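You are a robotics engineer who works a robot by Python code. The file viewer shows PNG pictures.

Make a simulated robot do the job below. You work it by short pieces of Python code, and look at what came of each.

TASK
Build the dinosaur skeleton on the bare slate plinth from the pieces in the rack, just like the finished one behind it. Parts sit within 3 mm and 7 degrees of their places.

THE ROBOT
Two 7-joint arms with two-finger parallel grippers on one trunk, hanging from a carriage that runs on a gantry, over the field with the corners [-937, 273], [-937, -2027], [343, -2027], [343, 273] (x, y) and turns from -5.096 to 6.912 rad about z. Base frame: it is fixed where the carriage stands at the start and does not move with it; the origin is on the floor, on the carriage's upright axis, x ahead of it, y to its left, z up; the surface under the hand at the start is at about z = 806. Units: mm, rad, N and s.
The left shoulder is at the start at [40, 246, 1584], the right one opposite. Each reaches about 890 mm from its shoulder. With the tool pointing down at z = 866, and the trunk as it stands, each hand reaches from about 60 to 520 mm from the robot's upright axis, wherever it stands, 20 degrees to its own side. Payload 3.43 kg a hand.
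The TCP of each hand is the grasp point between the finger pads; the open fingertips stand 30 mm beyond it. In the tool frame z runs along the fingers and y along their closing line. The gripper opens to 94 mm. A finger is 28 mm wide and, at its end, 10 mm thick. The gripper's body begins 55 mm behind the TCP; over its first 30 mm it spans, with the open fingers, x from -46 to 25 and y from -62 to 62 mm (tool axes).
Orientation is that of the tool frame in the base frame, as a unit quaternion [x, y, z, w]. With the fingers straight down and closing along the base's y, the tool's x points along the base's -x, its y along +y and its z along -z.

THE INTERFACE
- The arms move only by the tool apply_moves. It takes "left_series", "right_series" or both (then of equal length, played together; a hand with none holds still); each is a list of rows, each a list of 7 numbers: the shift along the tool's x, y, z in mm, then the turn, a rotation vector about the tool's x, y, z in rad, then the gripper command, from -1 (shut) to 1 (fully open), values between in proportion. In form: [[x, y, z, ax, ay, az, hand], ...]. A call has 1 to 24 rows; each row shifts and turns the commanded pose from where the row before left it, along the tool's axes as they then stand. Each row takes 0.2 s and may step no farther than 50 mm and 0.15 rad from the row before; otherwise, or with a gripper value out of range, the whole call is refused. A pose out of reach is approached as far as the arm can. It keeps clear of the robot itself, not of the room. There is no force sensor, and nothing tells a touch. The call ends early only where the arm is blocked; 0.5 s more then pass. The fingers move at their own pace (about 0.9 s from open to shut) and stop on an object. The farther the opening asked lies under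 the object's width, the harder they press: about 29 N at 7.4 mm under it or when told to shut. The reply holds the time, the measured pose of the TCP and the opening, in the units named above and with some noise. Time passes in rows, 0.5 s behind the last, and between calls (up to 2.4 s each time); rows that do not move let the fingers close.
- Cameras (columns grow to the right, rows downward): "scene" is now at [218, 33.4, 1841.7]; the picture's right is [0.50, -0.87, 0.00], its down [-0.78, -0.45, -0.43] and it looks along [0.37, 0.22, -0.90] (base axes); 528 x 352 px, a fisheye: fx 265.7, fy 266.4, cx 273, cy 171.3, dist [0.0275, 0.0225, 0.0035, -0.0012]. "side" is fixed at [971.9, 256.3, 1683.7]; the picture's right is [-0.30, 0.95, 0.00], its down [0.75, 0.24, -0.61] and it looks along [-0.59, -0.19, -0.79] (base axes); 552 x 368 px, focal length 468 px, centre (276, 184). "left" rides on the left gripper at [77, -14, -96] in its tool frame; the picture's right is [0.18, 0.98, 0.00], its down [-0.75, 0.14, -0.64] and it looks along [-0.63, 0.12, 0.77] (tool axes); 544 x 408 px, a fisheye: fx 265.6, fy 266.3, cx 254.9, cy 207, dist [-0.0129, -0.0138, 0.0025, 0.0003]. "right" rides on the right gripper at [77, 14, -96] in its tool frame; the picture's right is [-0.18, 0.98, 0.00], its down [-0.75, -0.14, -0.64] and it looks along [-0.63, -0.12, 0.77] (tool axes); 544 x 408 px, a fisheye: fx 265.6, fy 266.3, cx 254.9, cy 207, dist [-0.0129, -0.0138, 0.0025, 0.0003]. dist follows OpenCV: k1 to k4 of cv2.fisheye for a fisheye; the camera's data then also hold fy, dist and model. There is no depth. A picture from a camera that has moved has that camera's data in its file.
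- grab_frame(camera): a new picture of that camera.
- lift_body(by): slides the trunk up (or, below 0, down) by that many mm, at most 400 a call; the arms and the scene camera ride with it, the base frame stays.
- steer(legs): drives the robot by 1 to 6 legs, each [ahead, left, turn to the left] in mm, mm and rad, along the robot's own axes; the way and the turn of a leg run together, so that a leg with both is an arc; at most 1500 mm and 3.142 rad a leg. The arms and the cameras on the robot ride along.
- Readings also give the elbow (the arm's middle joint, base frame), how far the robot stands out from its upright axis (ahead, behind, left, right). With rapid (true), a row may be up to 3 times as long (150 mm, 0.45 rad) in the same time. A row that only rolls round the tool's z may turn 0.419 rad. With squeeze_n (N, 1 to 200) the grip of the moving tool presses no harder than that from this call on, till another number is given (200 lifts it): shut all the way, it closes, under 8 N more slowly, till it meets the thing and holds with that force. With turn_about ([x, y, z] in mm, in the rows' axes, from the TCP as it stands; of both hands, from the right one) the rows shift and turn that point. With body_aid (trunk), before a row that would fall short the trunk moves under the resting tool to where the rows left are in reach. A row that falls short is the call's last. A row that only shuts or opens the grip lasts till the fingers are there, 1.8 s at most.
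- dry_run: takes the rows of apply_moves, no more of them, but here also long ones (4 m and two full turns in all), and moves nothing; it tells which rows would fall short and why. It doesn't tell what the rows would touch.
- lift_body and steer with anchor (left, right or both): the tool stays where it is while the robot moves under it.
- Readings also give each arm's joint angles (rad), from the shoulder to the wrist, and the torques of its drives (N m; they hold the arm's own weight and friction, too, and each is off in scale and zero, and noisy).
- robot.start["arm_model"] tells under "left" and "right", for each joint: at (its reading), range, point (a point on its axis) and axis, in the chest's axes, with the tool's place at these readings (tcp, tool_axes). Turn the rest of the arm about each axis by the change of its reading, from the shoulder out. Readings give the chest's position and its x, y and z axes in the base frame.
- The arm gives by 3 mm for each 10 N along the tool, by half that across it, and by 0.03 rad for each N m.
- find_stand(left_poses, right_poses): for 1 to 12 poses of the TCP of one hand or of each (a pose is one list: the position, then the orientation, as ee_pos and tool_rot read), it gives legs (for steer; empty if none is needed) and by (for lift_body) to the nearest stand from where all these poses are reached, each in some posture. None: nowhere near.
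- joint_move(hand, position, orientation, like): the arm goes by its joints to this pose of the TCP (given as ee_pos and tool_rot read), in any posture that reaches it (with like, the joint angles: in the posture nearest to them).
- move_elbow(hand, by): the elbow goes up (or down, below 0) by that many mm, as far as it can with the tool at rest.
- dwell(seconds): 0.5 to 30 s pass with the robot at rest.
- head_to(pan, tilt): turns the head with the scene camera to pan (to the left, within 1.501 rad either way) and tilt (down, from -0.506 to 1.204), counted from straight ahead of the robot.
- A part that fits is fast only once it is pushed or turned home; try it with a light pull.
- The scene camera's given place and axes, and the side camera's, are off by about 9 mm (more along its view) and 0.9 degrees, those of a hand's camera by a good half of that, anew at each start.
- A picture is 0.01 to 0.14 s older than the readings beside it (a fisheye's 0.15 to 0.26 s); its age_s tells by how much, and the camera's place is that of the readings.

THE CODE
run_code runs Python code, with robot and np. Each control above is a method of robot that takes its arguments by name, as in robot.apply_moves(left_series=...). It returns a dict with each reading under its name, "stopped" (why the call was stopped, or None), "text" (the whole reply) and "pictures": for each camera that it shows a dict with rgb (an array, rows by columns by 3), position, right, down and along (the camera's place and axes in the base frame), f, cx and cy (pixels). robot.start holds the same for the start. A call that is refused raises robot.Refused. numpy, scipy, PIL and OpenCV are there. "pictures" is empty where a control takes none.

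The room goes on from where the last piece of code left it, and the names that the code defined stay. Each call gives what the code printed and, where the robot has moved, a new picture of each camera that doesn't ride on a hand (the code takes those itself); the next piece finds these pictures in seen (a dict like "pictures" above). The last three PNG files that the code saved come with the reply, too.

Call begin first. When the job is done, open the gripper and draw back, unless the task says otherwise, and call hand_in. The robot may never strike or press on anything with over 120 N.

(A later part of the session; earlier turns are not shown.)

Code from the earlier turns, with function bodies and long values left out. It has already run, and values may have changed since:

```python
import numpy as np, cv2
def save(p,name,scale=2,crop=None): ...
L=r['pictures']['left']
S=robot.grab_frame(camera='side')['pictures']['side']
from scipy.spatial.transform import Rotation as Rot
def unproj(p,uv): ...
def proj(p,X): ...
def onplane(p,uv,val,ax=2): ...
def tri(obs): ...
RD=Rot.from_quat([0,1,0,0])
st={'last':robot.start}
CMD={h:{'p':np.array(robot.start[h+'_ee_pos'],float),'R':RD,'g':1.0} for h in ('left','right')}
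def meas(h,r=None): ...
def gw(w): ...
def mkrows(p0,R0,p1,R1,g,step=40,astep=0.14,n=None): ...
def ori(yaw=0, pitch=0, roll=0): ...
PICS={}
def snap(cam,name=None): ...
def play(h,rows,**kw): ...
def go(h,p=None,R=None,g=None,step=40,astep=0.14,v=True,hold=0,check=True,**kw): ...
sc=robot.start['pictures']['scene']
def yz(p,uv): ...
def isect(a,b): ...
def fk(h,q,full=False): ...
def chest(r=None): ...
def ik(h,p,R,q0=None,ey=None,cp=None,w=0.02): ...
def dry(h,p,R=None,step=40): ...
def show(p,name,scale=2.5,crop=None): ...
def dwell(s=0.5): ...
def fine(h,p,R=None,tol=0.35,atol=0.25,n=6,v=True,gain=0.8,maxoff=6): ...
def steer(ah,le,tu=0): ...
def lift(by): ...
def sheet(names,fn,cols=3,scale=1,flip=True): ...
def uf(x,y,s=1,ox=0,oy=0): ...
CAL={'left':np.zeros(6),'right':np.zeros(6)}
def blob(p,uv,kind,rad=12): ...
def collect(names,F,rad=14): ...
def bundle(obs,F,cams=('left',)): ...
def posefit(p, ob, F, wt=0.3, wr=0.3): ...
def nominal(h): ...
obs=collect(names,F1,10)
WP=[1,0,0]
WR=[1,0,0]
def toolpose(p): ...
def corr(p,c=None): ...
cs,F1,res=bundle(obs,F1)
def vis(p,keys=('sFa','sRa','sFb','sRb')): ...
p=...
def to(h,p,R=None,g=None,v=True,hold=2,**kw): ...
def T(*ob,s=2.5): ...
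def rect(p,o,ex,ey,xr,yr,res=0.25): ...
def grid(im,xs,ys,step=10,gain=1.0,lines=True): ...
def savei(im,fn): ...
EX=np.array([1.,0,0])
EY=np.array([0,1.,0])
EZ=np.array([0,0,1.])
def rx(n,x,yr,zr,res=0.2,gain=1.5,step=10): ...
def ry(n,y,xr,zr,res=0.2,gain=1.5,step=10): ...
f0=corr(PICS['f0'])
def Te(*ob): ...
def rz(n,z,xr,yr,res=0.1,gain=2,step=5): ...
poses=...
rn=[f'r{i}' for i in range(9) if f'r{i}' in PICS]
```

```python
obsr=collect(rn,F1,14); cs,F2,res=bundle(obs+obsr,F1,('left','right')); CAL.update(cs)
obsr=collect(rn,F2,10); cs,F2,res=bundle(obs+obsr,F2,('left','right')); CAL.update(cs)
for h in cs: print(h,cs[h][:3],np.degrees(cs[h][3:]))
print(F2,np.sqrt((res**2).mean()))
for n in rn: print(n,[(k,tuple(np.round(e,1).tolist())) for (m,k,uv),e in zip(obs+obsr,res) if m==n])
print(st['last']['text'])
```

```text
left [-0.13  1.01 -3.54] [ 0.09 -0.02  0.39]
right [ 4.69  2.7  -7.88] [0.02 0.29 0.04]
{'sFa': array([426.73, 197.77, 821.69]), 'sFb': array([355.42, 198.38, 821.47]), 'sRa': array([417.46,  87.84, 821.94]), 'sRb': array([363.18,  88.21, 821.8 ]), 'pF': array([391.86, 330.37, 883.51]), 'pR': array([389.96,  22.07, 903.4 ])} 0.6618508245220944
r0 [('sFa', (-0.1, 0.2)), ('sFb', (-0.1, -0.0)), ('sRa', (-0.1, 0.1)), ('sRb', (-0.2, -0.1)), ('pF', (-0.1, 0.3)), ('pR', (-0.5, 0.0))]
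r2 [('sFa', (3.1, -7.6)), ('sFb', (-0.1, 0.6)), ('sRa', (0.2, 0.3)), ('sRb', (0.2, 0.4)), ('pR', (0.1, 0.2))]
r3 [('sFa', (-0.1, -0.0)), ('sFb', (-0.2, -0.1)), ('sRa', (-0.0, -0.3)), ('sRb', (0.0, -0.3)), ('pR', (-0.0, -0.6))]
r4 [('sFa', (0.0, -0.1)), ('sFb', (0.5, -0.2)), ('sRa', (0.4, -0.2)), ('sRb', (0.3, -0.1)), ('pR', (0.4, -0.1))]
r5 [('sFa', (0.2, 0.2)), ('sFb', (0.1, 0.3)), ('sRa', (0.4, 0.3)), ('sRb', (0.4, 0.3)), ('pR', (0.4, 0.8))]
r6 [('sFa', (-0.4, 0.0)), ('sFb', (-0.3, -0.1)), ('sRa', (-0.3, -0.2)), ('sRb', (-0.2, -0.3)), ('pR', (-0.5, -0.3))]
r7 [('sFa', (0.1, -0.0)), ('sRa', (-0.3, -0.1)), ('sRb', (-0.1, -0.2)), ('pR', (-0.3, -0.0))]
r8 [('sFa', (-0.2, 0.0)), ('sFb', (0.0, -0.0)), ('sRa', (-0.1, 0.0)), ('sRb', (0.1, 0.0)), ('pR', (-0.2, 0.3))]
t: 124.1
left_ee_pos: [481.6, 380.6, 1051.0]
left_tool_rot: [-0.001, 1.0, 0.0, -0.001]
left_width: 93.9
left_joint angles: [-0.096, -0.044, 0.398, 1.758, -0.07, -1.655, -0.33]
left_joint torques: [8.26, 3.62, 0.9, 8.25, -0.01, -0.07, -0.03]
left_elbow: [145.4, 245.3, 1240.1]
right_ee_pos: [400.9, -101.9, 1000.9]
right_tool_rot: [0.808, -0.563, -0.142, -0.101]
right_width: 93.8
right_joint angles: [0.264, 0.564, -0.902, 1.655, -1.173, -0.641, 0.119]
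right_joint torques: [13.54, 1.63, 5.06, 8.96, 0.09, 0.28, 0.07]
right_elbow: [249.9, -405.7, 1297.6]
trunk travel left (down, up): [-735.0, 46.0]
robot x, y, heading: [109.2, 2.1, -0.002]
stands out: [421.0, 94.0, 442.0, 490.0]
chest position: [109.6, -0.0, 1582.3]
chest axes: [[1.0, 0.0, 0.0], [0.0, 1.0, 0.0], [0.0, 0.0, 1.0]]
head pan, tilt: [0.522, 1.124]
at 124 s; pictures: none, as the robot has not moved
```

```python
obsr=[o for o in obsr if not (o[0]=='r2' and o[1]=='sFa')]
cs,F2,res=bundle(obs+obsr,F2,('left','right')); CAL.update(cs)
for h in cs: print(h,cs[h][:3],np.degrees(cs[h][3:]))
print(F2,np.sqrt((res**2).mean()))
def toolcam(p):
    # camera in the tool frame
    t,M0=nominal(p['cam']); c=CAL[p['cam']]; q=dict(p); q.pop('cam')
    q['position']=t+M0@c[:3]; q['right'],q['down'],q['along']=(M0@Rot.from_rotvec(c[3:6]).as_matrix()).T
    return q
print(toolcam(PICS['c0'])['position'],toolcam(PICS['r0'])['position'])
def overlay(p,q,polys,fn=None,scale=5,crop=(120,100,460,320),gain=1.3,flip=True):
    im=p['rgb'][::-1,::-1] if flip else p['rgb']
    im=im[crop[1]:crop[3],crop[0]:crop[2]]
    im=cv2.resize(np.clip(im*float(gain),0,255).astype(np.uint8),None,fx=scale,fy=scale,interpolation=cv2.INTER_CUBIC)
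    cols=[(0,255,0),(255,0,0),(0,255,255),(255,255,0),(255,0,255)]
    for j,P in enumerate(polys):
        P=np.atleast_2d(np.array(P,float))
        if len(P)>1: P=np.vstack([np.linspace(P[i],P[i+1],8) for i in range(len(P)-1)])
        uv=proj(q,P)
        if flip: uv=np.array([543,407])-uv
        uv=(uv-crop[:2]+0.5)*scale-0.5
        if len(P)==1: cv2.circle(im,tuple(np.round(uv[0]).astype(int).tolist()),3,cols[j%5],1,cv2.LINE_AA)
        else: cv2.polylines(im,[np.round(uv*16).astype(np.int32)],False,cols[j%5],1,cv2.LINE_AA,4)
    if fn: savei(im,fn)
    return im
def fing(w): 
    return [[[14,s*w/2,-20],[14,s*w/2,30],[-14,s*w/2,30],[-14,s*w/2,-20]] for s in (1,-1)]+[[[14,s*w/2,30],[14,s*(w/2+10),30],[14,s*(w/2+10),0]] for s in (1,-1)]
p=PICS['f0']; overlay(p,toolcam(p),fing(93.9),'o1.png')
to('left',[400,330,1000],ori(90,20),g=-1,hold=6); dwell(); p=snap('left','g0'); print(st['last']['left_width'])
overlay(p,toolcam(p),fing(st['last']['left_width']),'o2.png')
```

```text
left [-0.14  1.06 -3.56] [ 0.1  -0.01  0.39]
right [ 4.64  2.7  -7.91] [0.01 0.29 0.06]
{'sFa': array([426.71, 197.78, 821.73]), 'sFb': array([355.44, 198.38, 821.54]), 'sRa': array([417.48,  87.84, 821.98]), 'sRb': array([363.2 ,  88.21, 821.85]), 'pF': array([391.87, 330.37, 883.57]), 'pR': array([389.98,  22.05, 903.42])} 0.3424439119620464
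[ 78.42 -14.41 -99.41] [  79.11   19.12 -103.8 ]
left at [ 402.1  328.9 1001.3] err [ 2.1 -1.1  1.3] rot err deg [ 0.03  0.17 -0.05] w 0.0 t 127.7
0.0
at 128 s; pictures: scene, side, o1.png, o2.png
```

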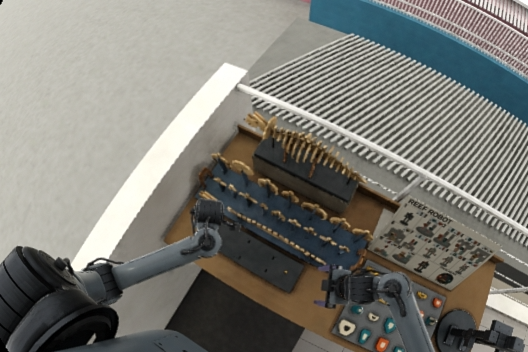

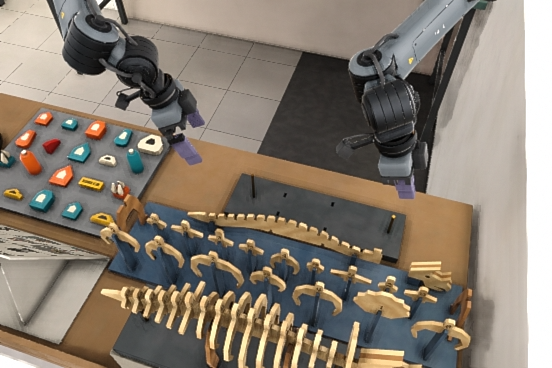

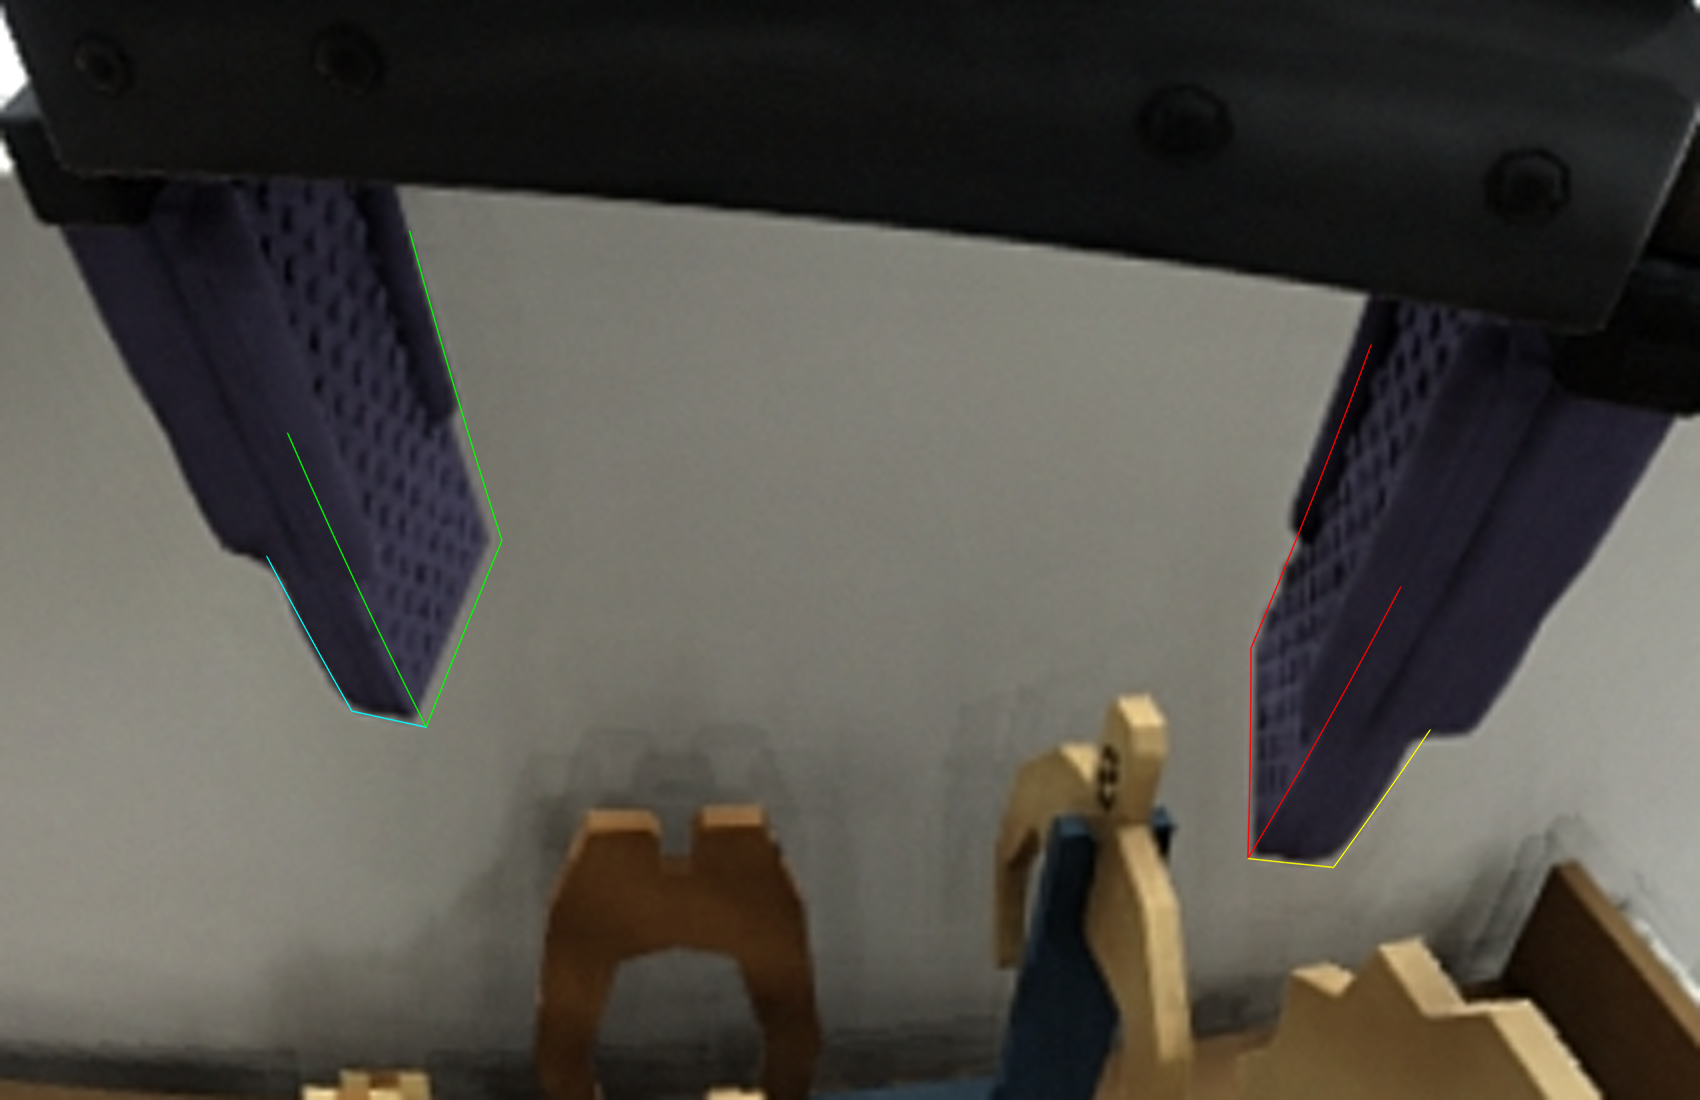

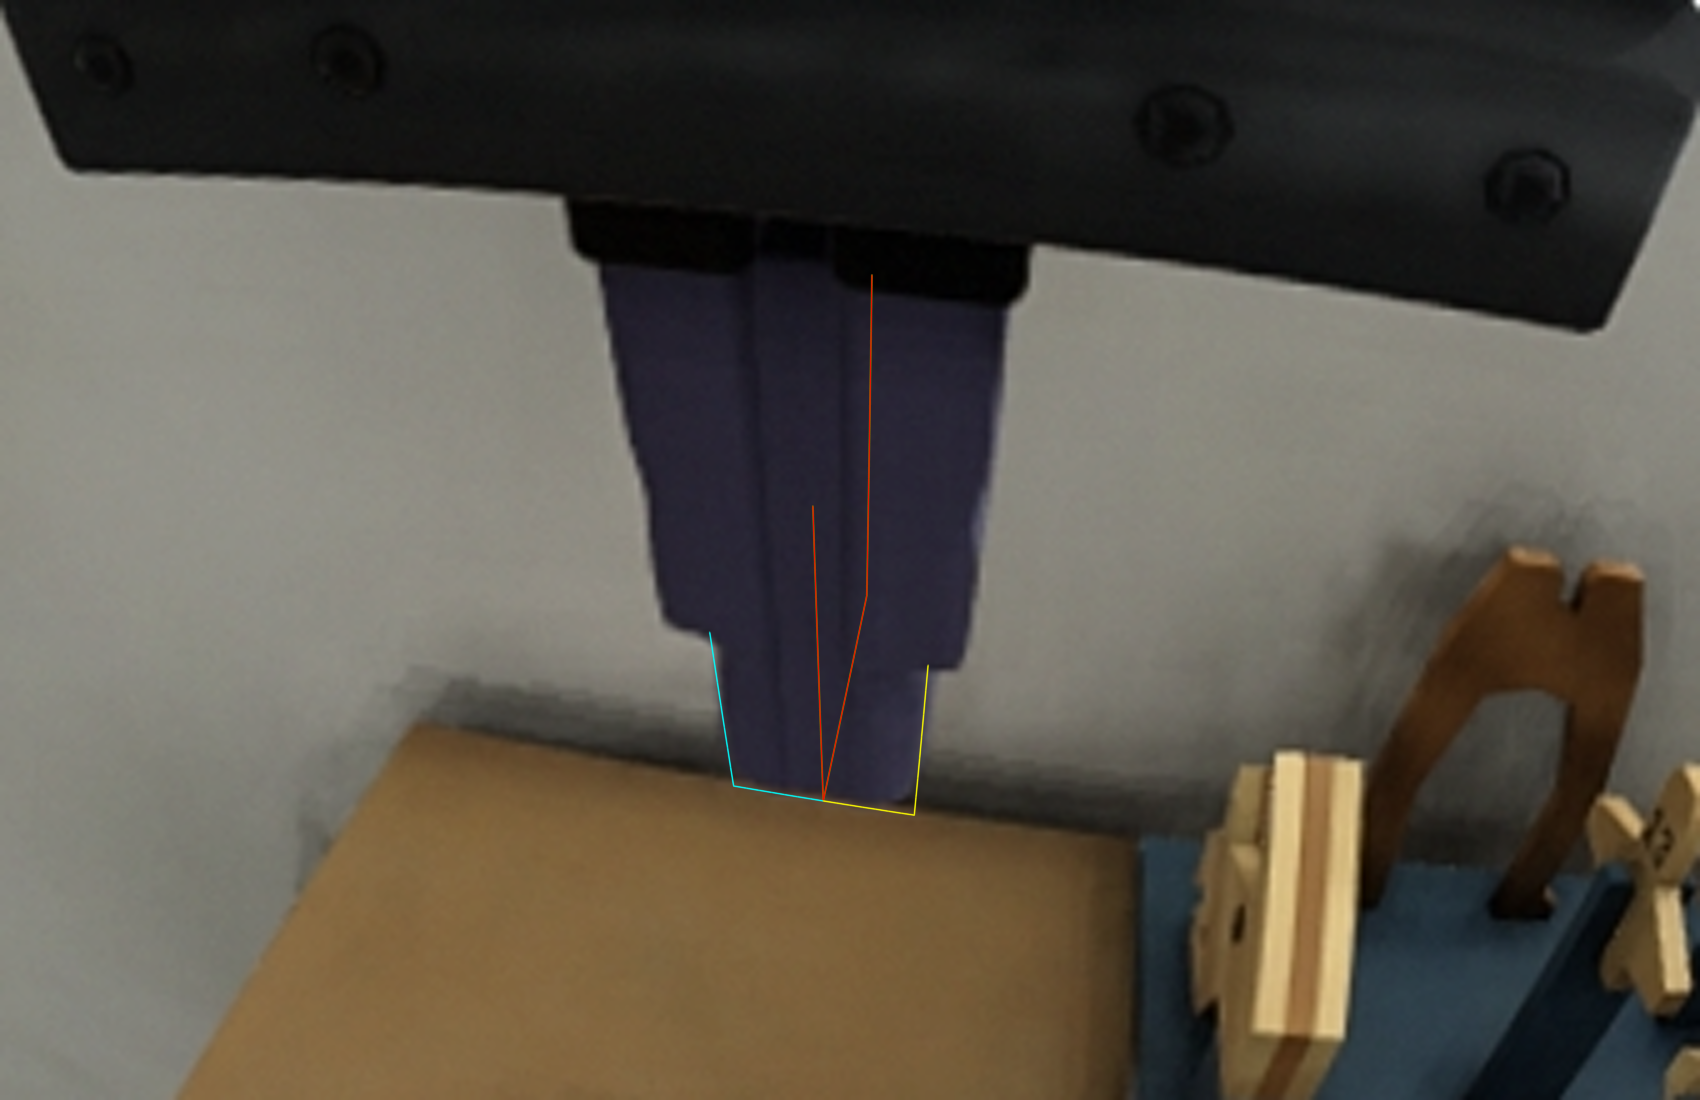

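```python
r=robot.head_to(pan=-0.5,tilt=0.9); st['last']=r
sc2=snap('scene','sc2'); save(sc2,'sc2.png',3)
print(onplane(sc,[(465,308),(385,232),(455,267),(430,345)],806))
show(PICS['r0'],'r0.png',2)
```

```text
[[ 497.44 -751.36  806.  ]
 [ 638.31 -262.    806.  ]
 [ 643.82 -635.51  806.  ]
 [ 295.79 -645.22  806.  ]]
at 130 s; pictures: scene, side, sc2.png, r0.png
```

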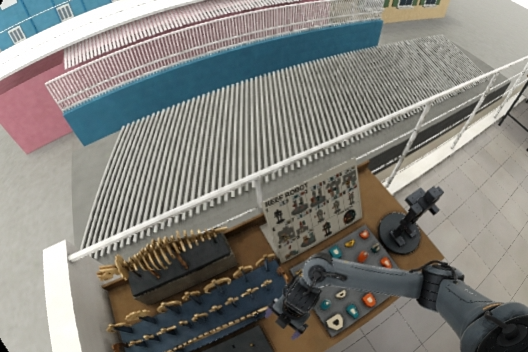

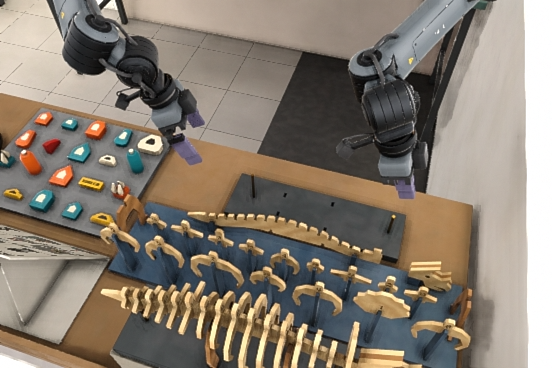

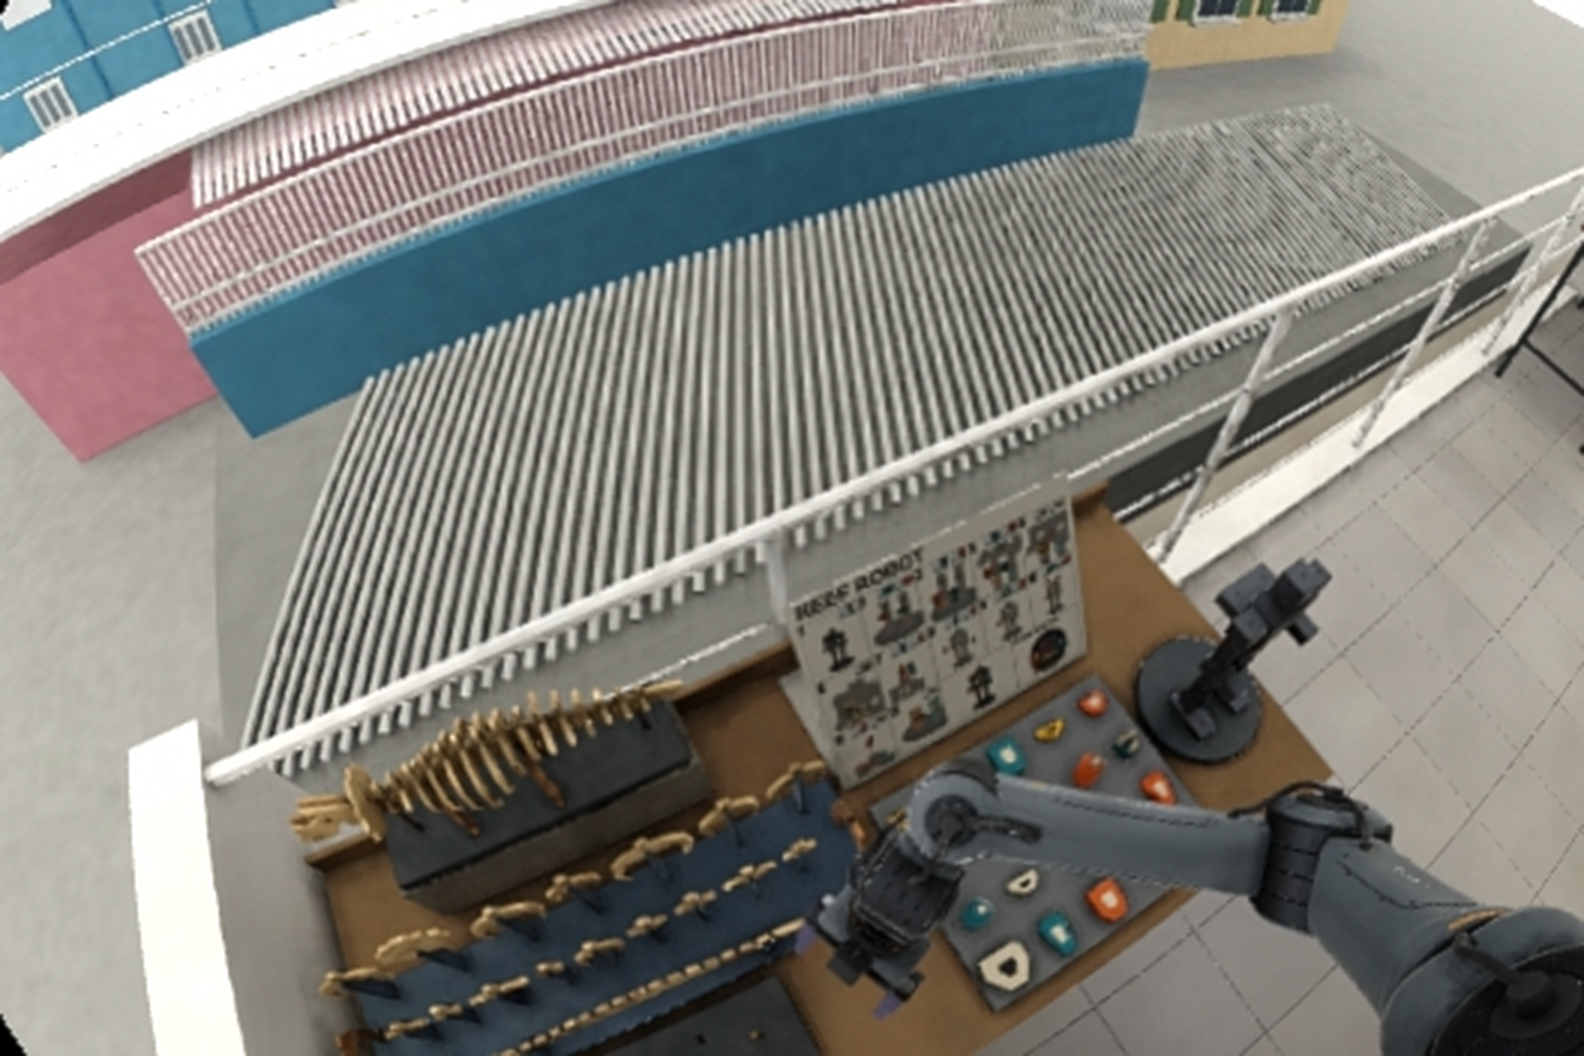

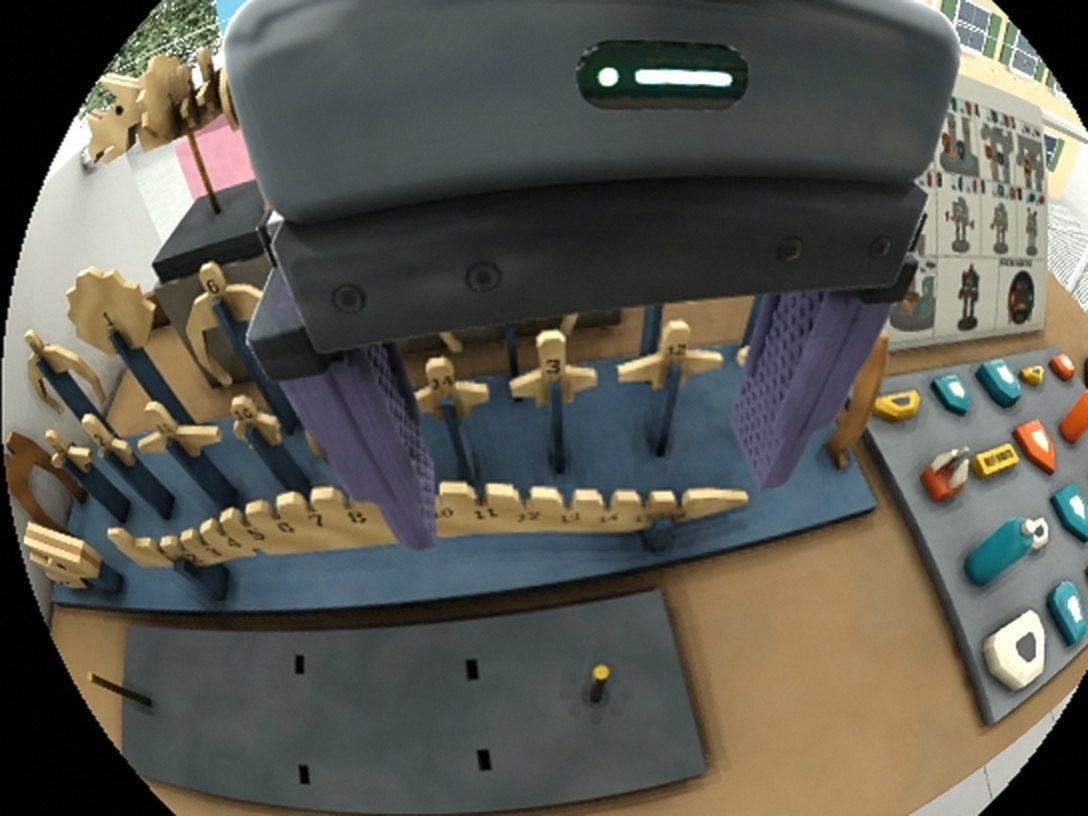

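```python
robot.head_to(pan=0.5,tilt=1.2)
to('right',[330,-250,1030],ori(0,0))
to('left',[430,250,1030],ori(0,0),g=gw(40))
steer(30,-250)
print(st['last']['text'])
to('left',[540,-100,1030],ori(-90,25),g=1); dwell(); snap('left','h0')
show(PICS['h0'],'h0.png',2.5)
```

```text
right at [ 331.1 -252.6 1030.6] err [ 1.1 -2.6  0.6] rot err deg [ 0.11 -0.11 -0.11] w 93.8 t 134.8
left at [ 431.3  250.1 1030.7] err [1.3 0.1 0.7] rot err deg [ 0.    0.11 -0.11] w 40.2 t 137.7
chest [ 139.  -249.1 1582.6] [1. 0. 0.] [140.2, -250.6, -0.001]
t: 140.3
left_ee_pos: [461.3, 1.1, 1031.0]
left_tool_rot: [0.0, 1.0, 0.0, -0.001]
left_width: 40.2
left_joint angles: [-0.325, 0.002, -0.007, 1.894, 0.079, -1.571, -0.07]
left_joint torques: [4.96, 0.47, 0.23, 8.14, 0.06, 0.02, -0.01]
left_elbow: [101.2, -0.2, 1250.7]
right_ee_pos: [358.7, -501.7, 1033.0]
right_tool_rot: [0.0, 1.0, 0.001, 0.001]
right_width: 93.8
right_joint angles: [-0.185, 0.77, -0.501, 2.014, -1.3, -1.011, 2.002]
right_joint torques: [6.78, 7.63, 4.43, 8.35, -0.06, -0.11, -0.04]
right_elbow: [156.0, -718.7, 1329.4]
trunk travel left (down, up): [-736.0, 45.0]
robot x, y, heading: [140.2, -250.6, -0.001]
stands out: [368.0, 94.0, 304.0, 555.0]
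chest position: [139.0, -249.1, 1582.6]
chest axes: [[1.0, -0.0015, 0.0], [0.0015, 1.0, 0.0], [0.0, 0.0, 1.0]]
head pan, tilt: [0.499, 1.199]
Traceback (most recent call last):
  File "code30", line 7, in <module>
    to('left',[540,-100,1030],ori(-90,25),g=1); dwell(); snap('left','h0')
    ~~^^^^^^^^^^^^^^^^^^^^^^^^^^^^^^^^^^^^^^^^
  File "code19", line 3, in to
    go(h,p,R,g,v=v,hold=hold,**kw)
    ~~^^^^^^^^^^^^^^^^^^^^^^^^^^^^
  File "code4", line 15, in go
    raise RuntimeError('dry: '+t)
RuntimeError: dry: left hand would fall short: row 9, 10, 11, 12 (row 9: the arm would meet the robot's body; short by 8.0 mm and 0.105 rad; another posture of the arm reaches the last pose; with body_aid the robot looks for a place from which the rows are in reach)
at 140 s; pictures: scene, side
```

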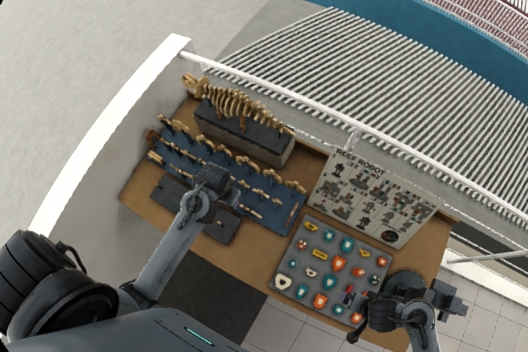

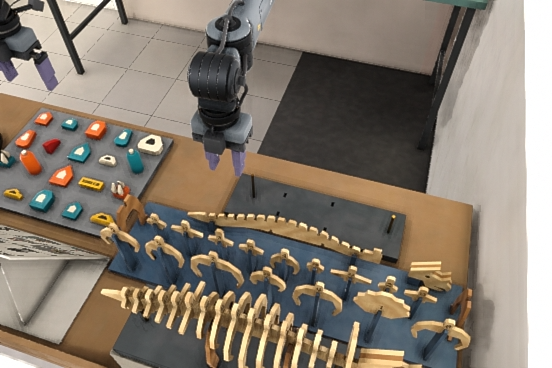

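```python
for i,(p_,o) in enumerate([([520,-100,1010],(-50,10)),([500,-150,990],(-15,15)),([500,-235,990],(10,15)),([500,-192,990],(0,10))]):
    try:
        to('left',p_,ori(*o),g=1); dwell(); snap('left',f'h{i}')
    except RuntimeError as e: print(i,e)
sheet([f'h{i}' for i in range(4) if f'h{i}' in PICS],'sheet.png',2,1.6)
```

```text
left at [ 520.8  -99.  1010.3] err [0.8 1.  0.3] rot err deg [0.12 0.32 0.1 ] w 93.6 t 142.8
left at [ 501.1 -149.5  991. ] err [1.1 0.5 1. ] rot err deg [-0.14 -0.05  0.15] w 93.6 t 145.2
left at [ 502.5 -233.1  991.6] err [2.5 1.9 1.6] rot err deg [-0.06 -0.13  0.18] w 93.6 t 147.1
left at [ 502.2 -190.   989.5] err [ 2.2  2.  -0.5] rot err deg [-0.04  0.24  0.46] w 93.6 t 148.6
at 149 s; pictures: scene, side, sheet.png
```

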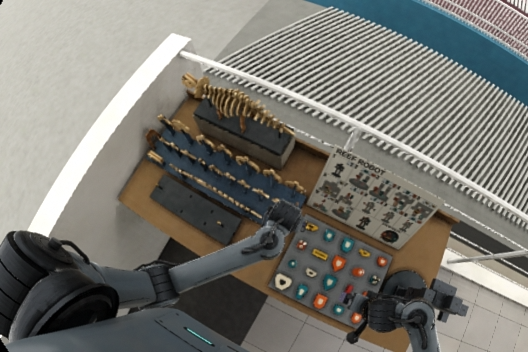

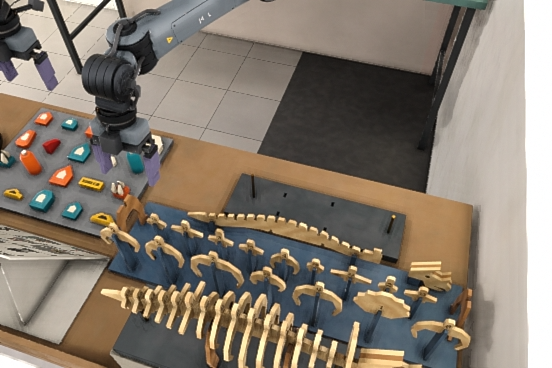

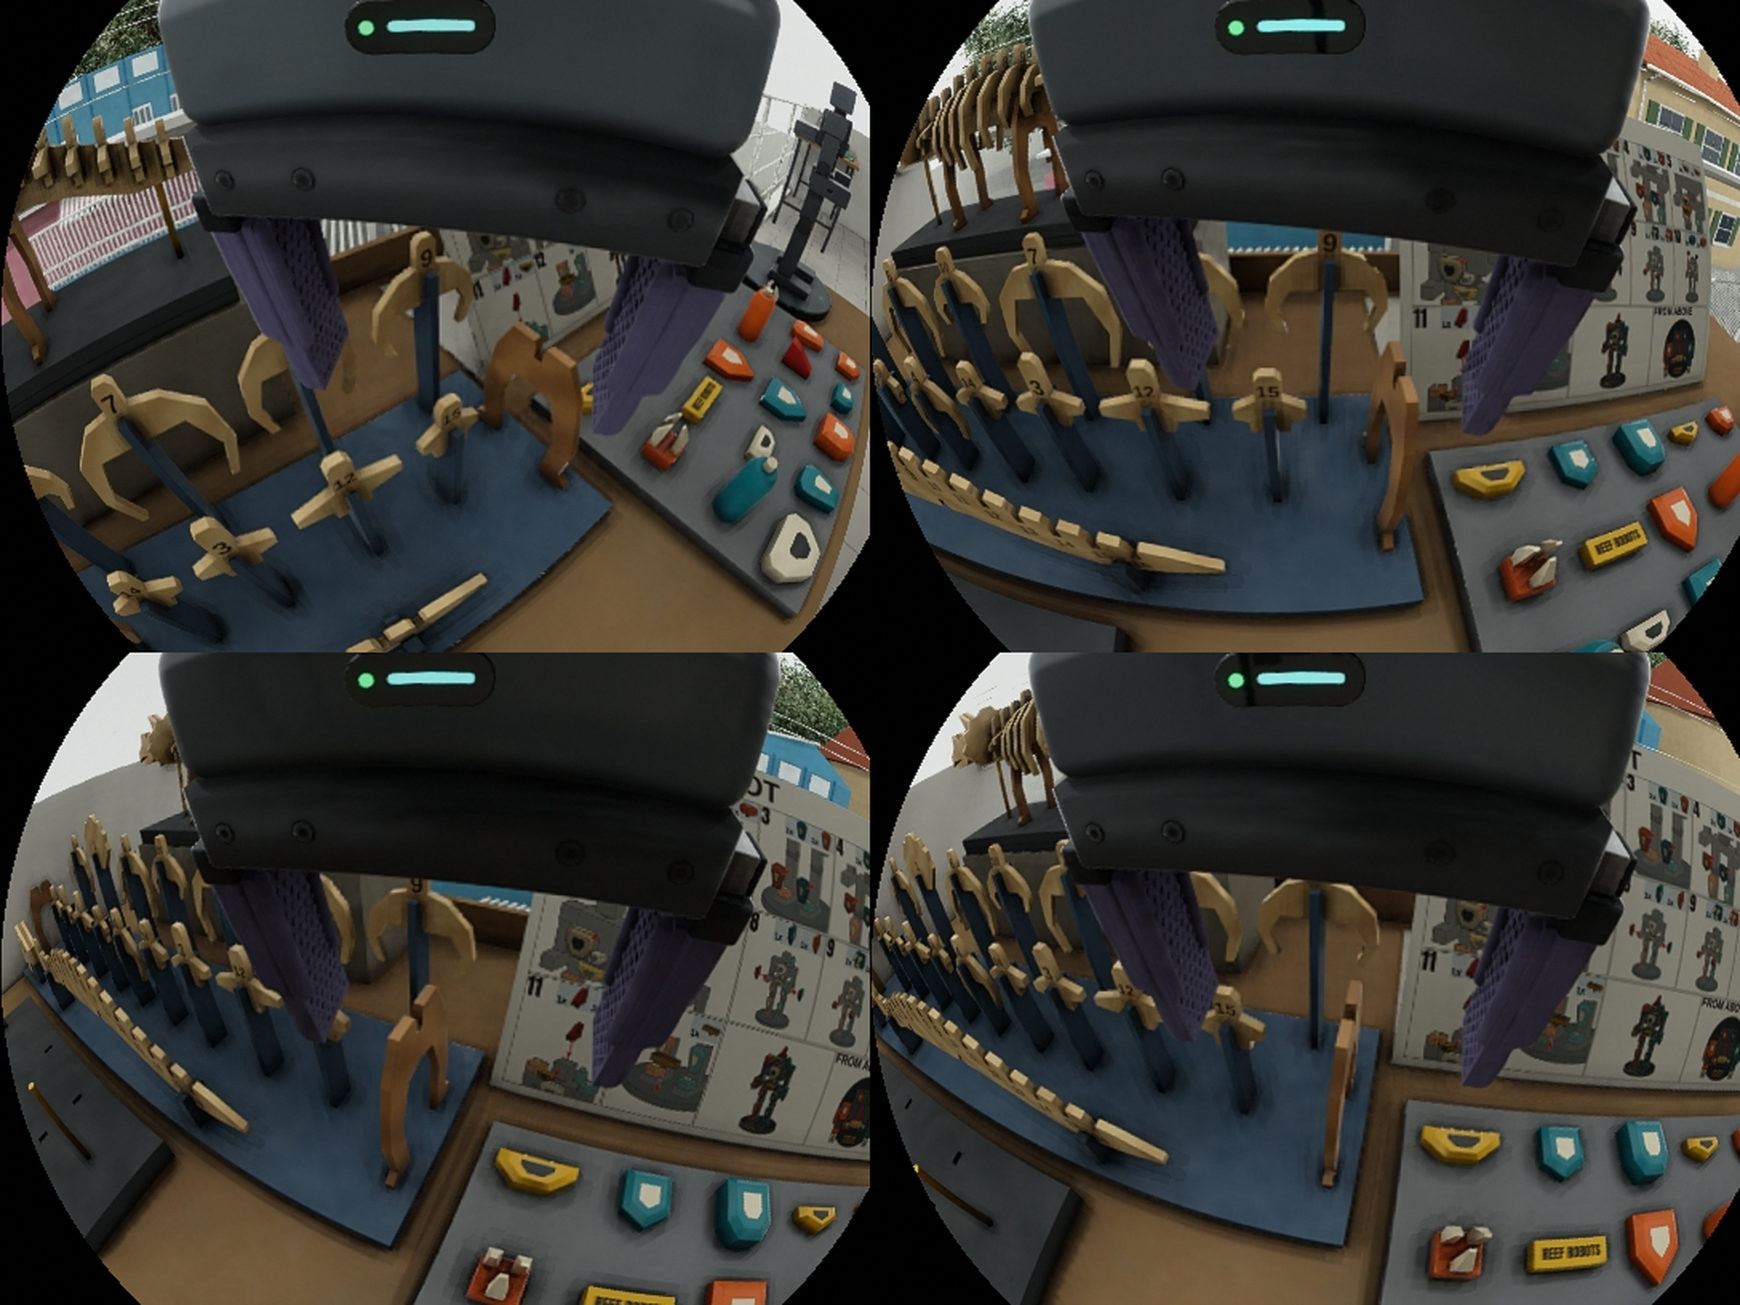

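```python
savei(np.hstack([rz(n,926,(585,515),(-170,-210),res=0.1,gain=1.5) for n in ('h0','h1','h2','h3')]),'top.png')
savei(np.hstack([ry('h0',-189.5,(490,615),(945,800)),ry('h1',-189.5,(490,615),(945,800)),ry('h2',-195.5,(490,615),(945,800))]),'legs.png')
```

```text
at 149 s; pictures: top.png, legs.png
```

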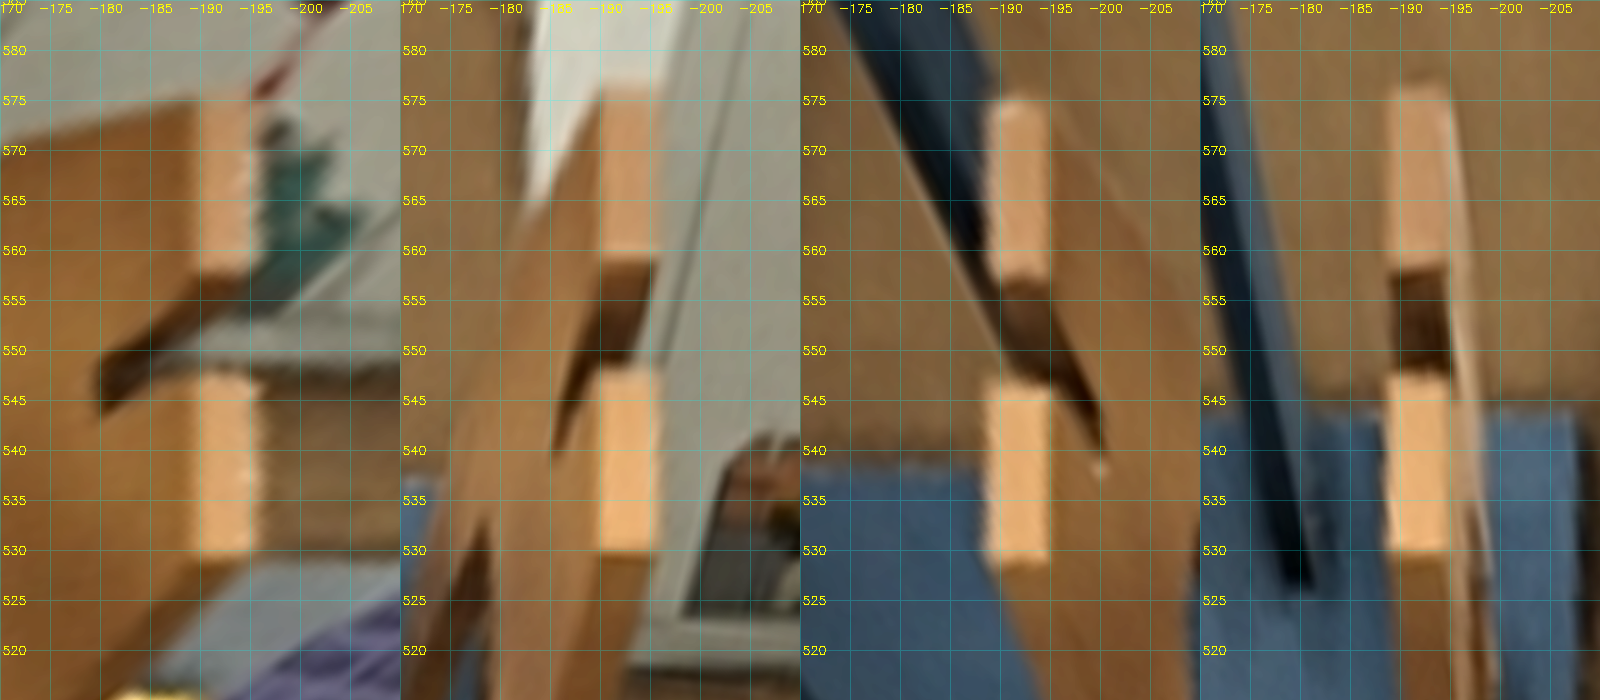

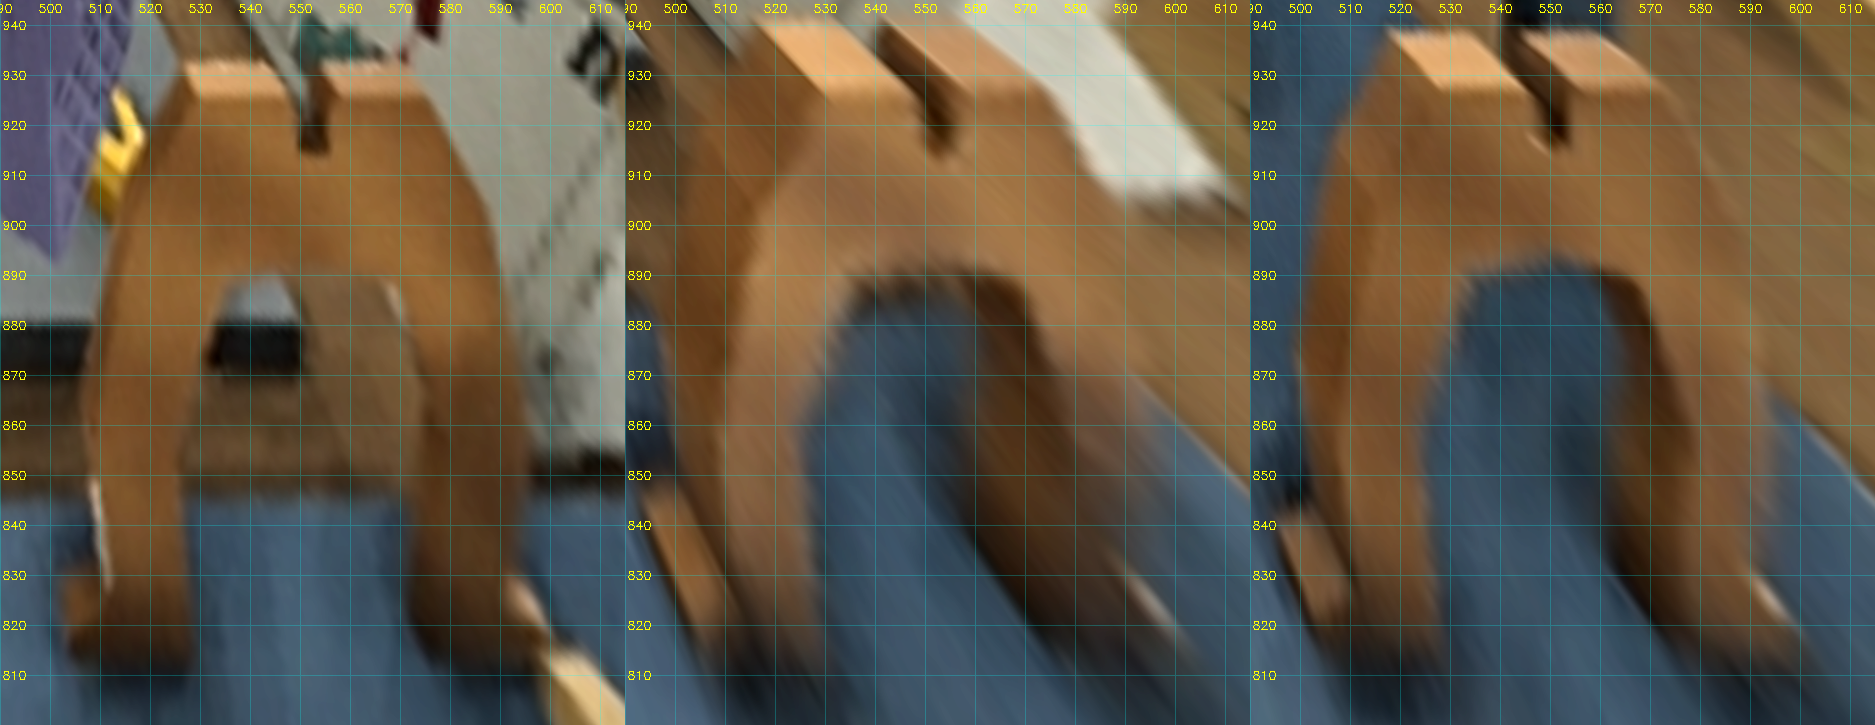

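```python
WP[:]=[.5,.4,.1];WR[:]=[.45,.4,.15]
def est(h):
    p=snap(h); _,_,pp,Rp=toolpose(p)
    return 0.55*p['tp']+0.45*pp, Rot.from_rotvec(0.5*(Rp*p['tR'].inv()).as_rotvec())*p['tR'],p
def rebias(h,k=0.35):
    e,Re,p=est(h); c=CMD[h]
    c['p']=c['p']+k*(e-c['p']); c['R']=Rot.from_rotvec(0.6*k*(Re*c['R'].inv()).as_rotvec())*c['R']
    return e,Re,p
def settle(h,p,R=None,g=None,tol=0.7,n=4,v=True,**kw):
    p=np.array(p,float); R=R or CMD[h]['R']
    go(h,p,R,g,v=False,hold=2,**kw)
    for i in range(n):
        e,Re,pic=rebias(h,0.5 if i==0 else 0.35)
        if np.abs(e-p).max()<tol or i==n-1: break
        go(h,p,R,v=False,hold=2,check=False)
    if v: print(h,'settled',i,e,'err',e-p,np.degrees((Re*R.inv()).as_rotvec()),'w',st['last'][h+'_width'],'t',st['last']['t'])
    return pic
settle('left',[552.3,-192.2,975],RD,g=gw(26))
p=settle('left',[552.3,-192.2,922],RD,step=20)
def box(c,dx,dy):
    c=np.array(c,float); return [c+[-dx,-dy,0],c+[dx,-dy,0],c+[dx,dy,0],c+[-dx,dy,0],c+[-dx,-dy,0]]
overlay(p,corr(p),[box([552.3,-192.2,926.5],23,3)],'o1.png',crop=(150,100,430,380),scale=4)
```

```text
left settled 0 [ 552.42 -191.99  974.82] err [ 0.12  0.21 -0.18] [-0.2   0.09 -0.01] w 26.1 t 150.6
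left settled 2 [ 552.21 -191.55  921.82] err [-0.09  0.65 -0.18] [-0.22  0.06  0.01] w 26.1 t 153.3
at 153 s; pictures: scene, side, o1.png
```

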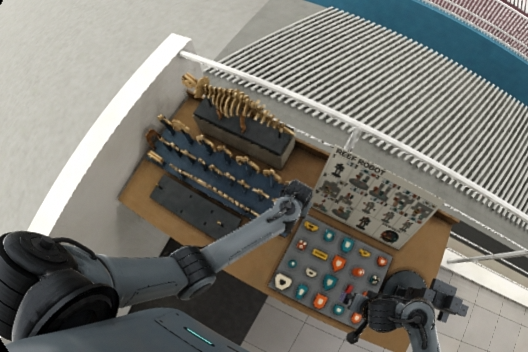

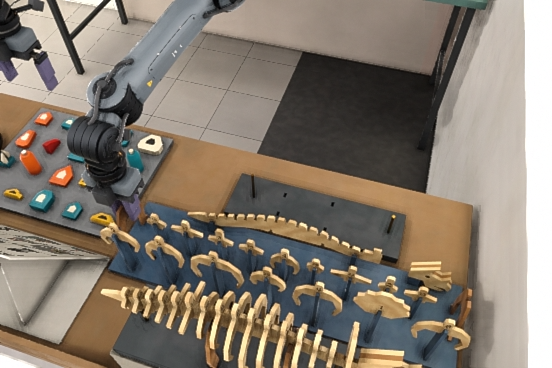

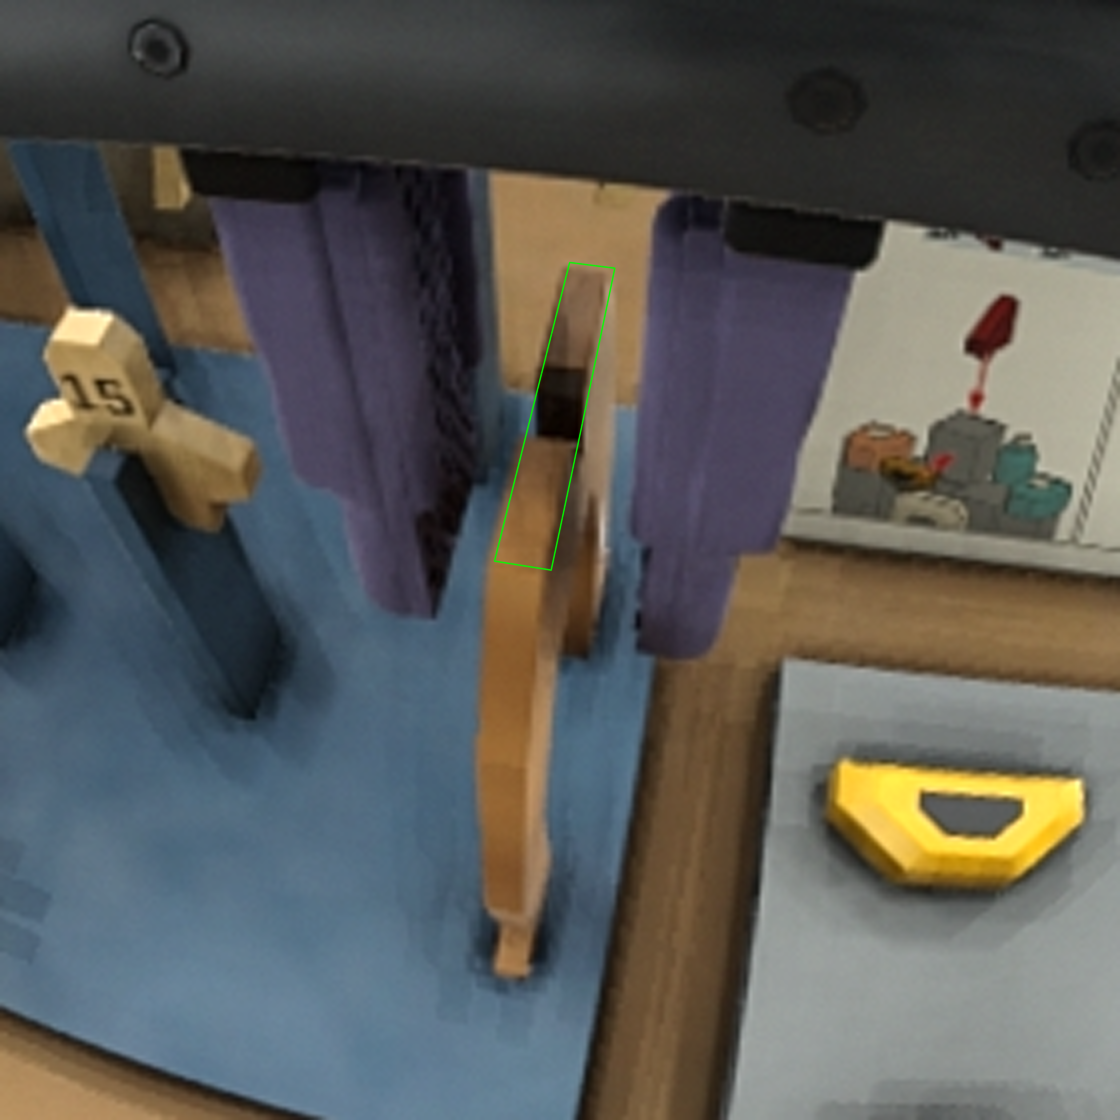

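```python
def grip(h,g,n=1,**kw):
    r=play(h,[[0,0,0,0,0,0,g]]*n,**kw); CMD[h]['g']=g
    dwell(.5); print(h,'width',st['last'][h+'_width'],meas(h)[0]); return st['last'][h+'_width']
grip('left',-1)
pg=snap('left','legW_grasp')
for dz in (4,4,6,10):
    go('left',CMD['left']['p']+[0,0,dz],step=4,hold=1); print(st['last']['left_joint torques'])
go('left',[552.3,-192.2,1020],step=15,hold=2); p=snap('left','legW_up')
a=overlay(pg,corr(pg),[],crop=(200,100,380,400),scale=3.5); b=overlay(p,corr(p),[],crop=(200,100,380,400),scale=3.5)
savei(np.hstack([a,b]),'o1.png')
```

```text
left width 9.4 [ 552.7 -191.3  922. ]
left at [ 554.6 -191.6  926. ] err [2.33 0.37 0.06] rot err deg [0.39 0.22 0.11] w 9.4 t 155.1
[10.57, -6.54, -0.25, 7.18, 0.06, 0.06, -0.02]
left at [ 553.1 -192.6  930.3] err [ 0.83 -0.63  0.36] rot err deg [ 0.28 -0.13 -0.  ] w 9.4 t 155.7
[11.07, -6.27, -0.58, 7.88, 0.09, -0.08, -0.05]
left at [ 553.8 -192.6  935.8] err [ 1.53 -0.63 -0.14] rot err deg [ 0.28 -0.13  0.11] w 9.4 t 156.4
[11.5, -7.13, -1.13, 7.27, 0.02, -0.08, -0.09]
left at [ 552.8 -193.1  946.1] err [ 0.53 -1.13  0.16] rot err deg [ 0.28 -0.01 -0.  ] w 9.4 t 157.3
[11.88, -6.43, -0.79, 7.2, 0.11, -0.04, -0.03]
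left at [ 551.8 -192.2 1019.3] err [-0.5  0.  -0.7] rot err deg [ 0.28 -0.01 -0.  ] w 9.4 t 158.8
at 159 s; pictures: scene, side, o1.png
```

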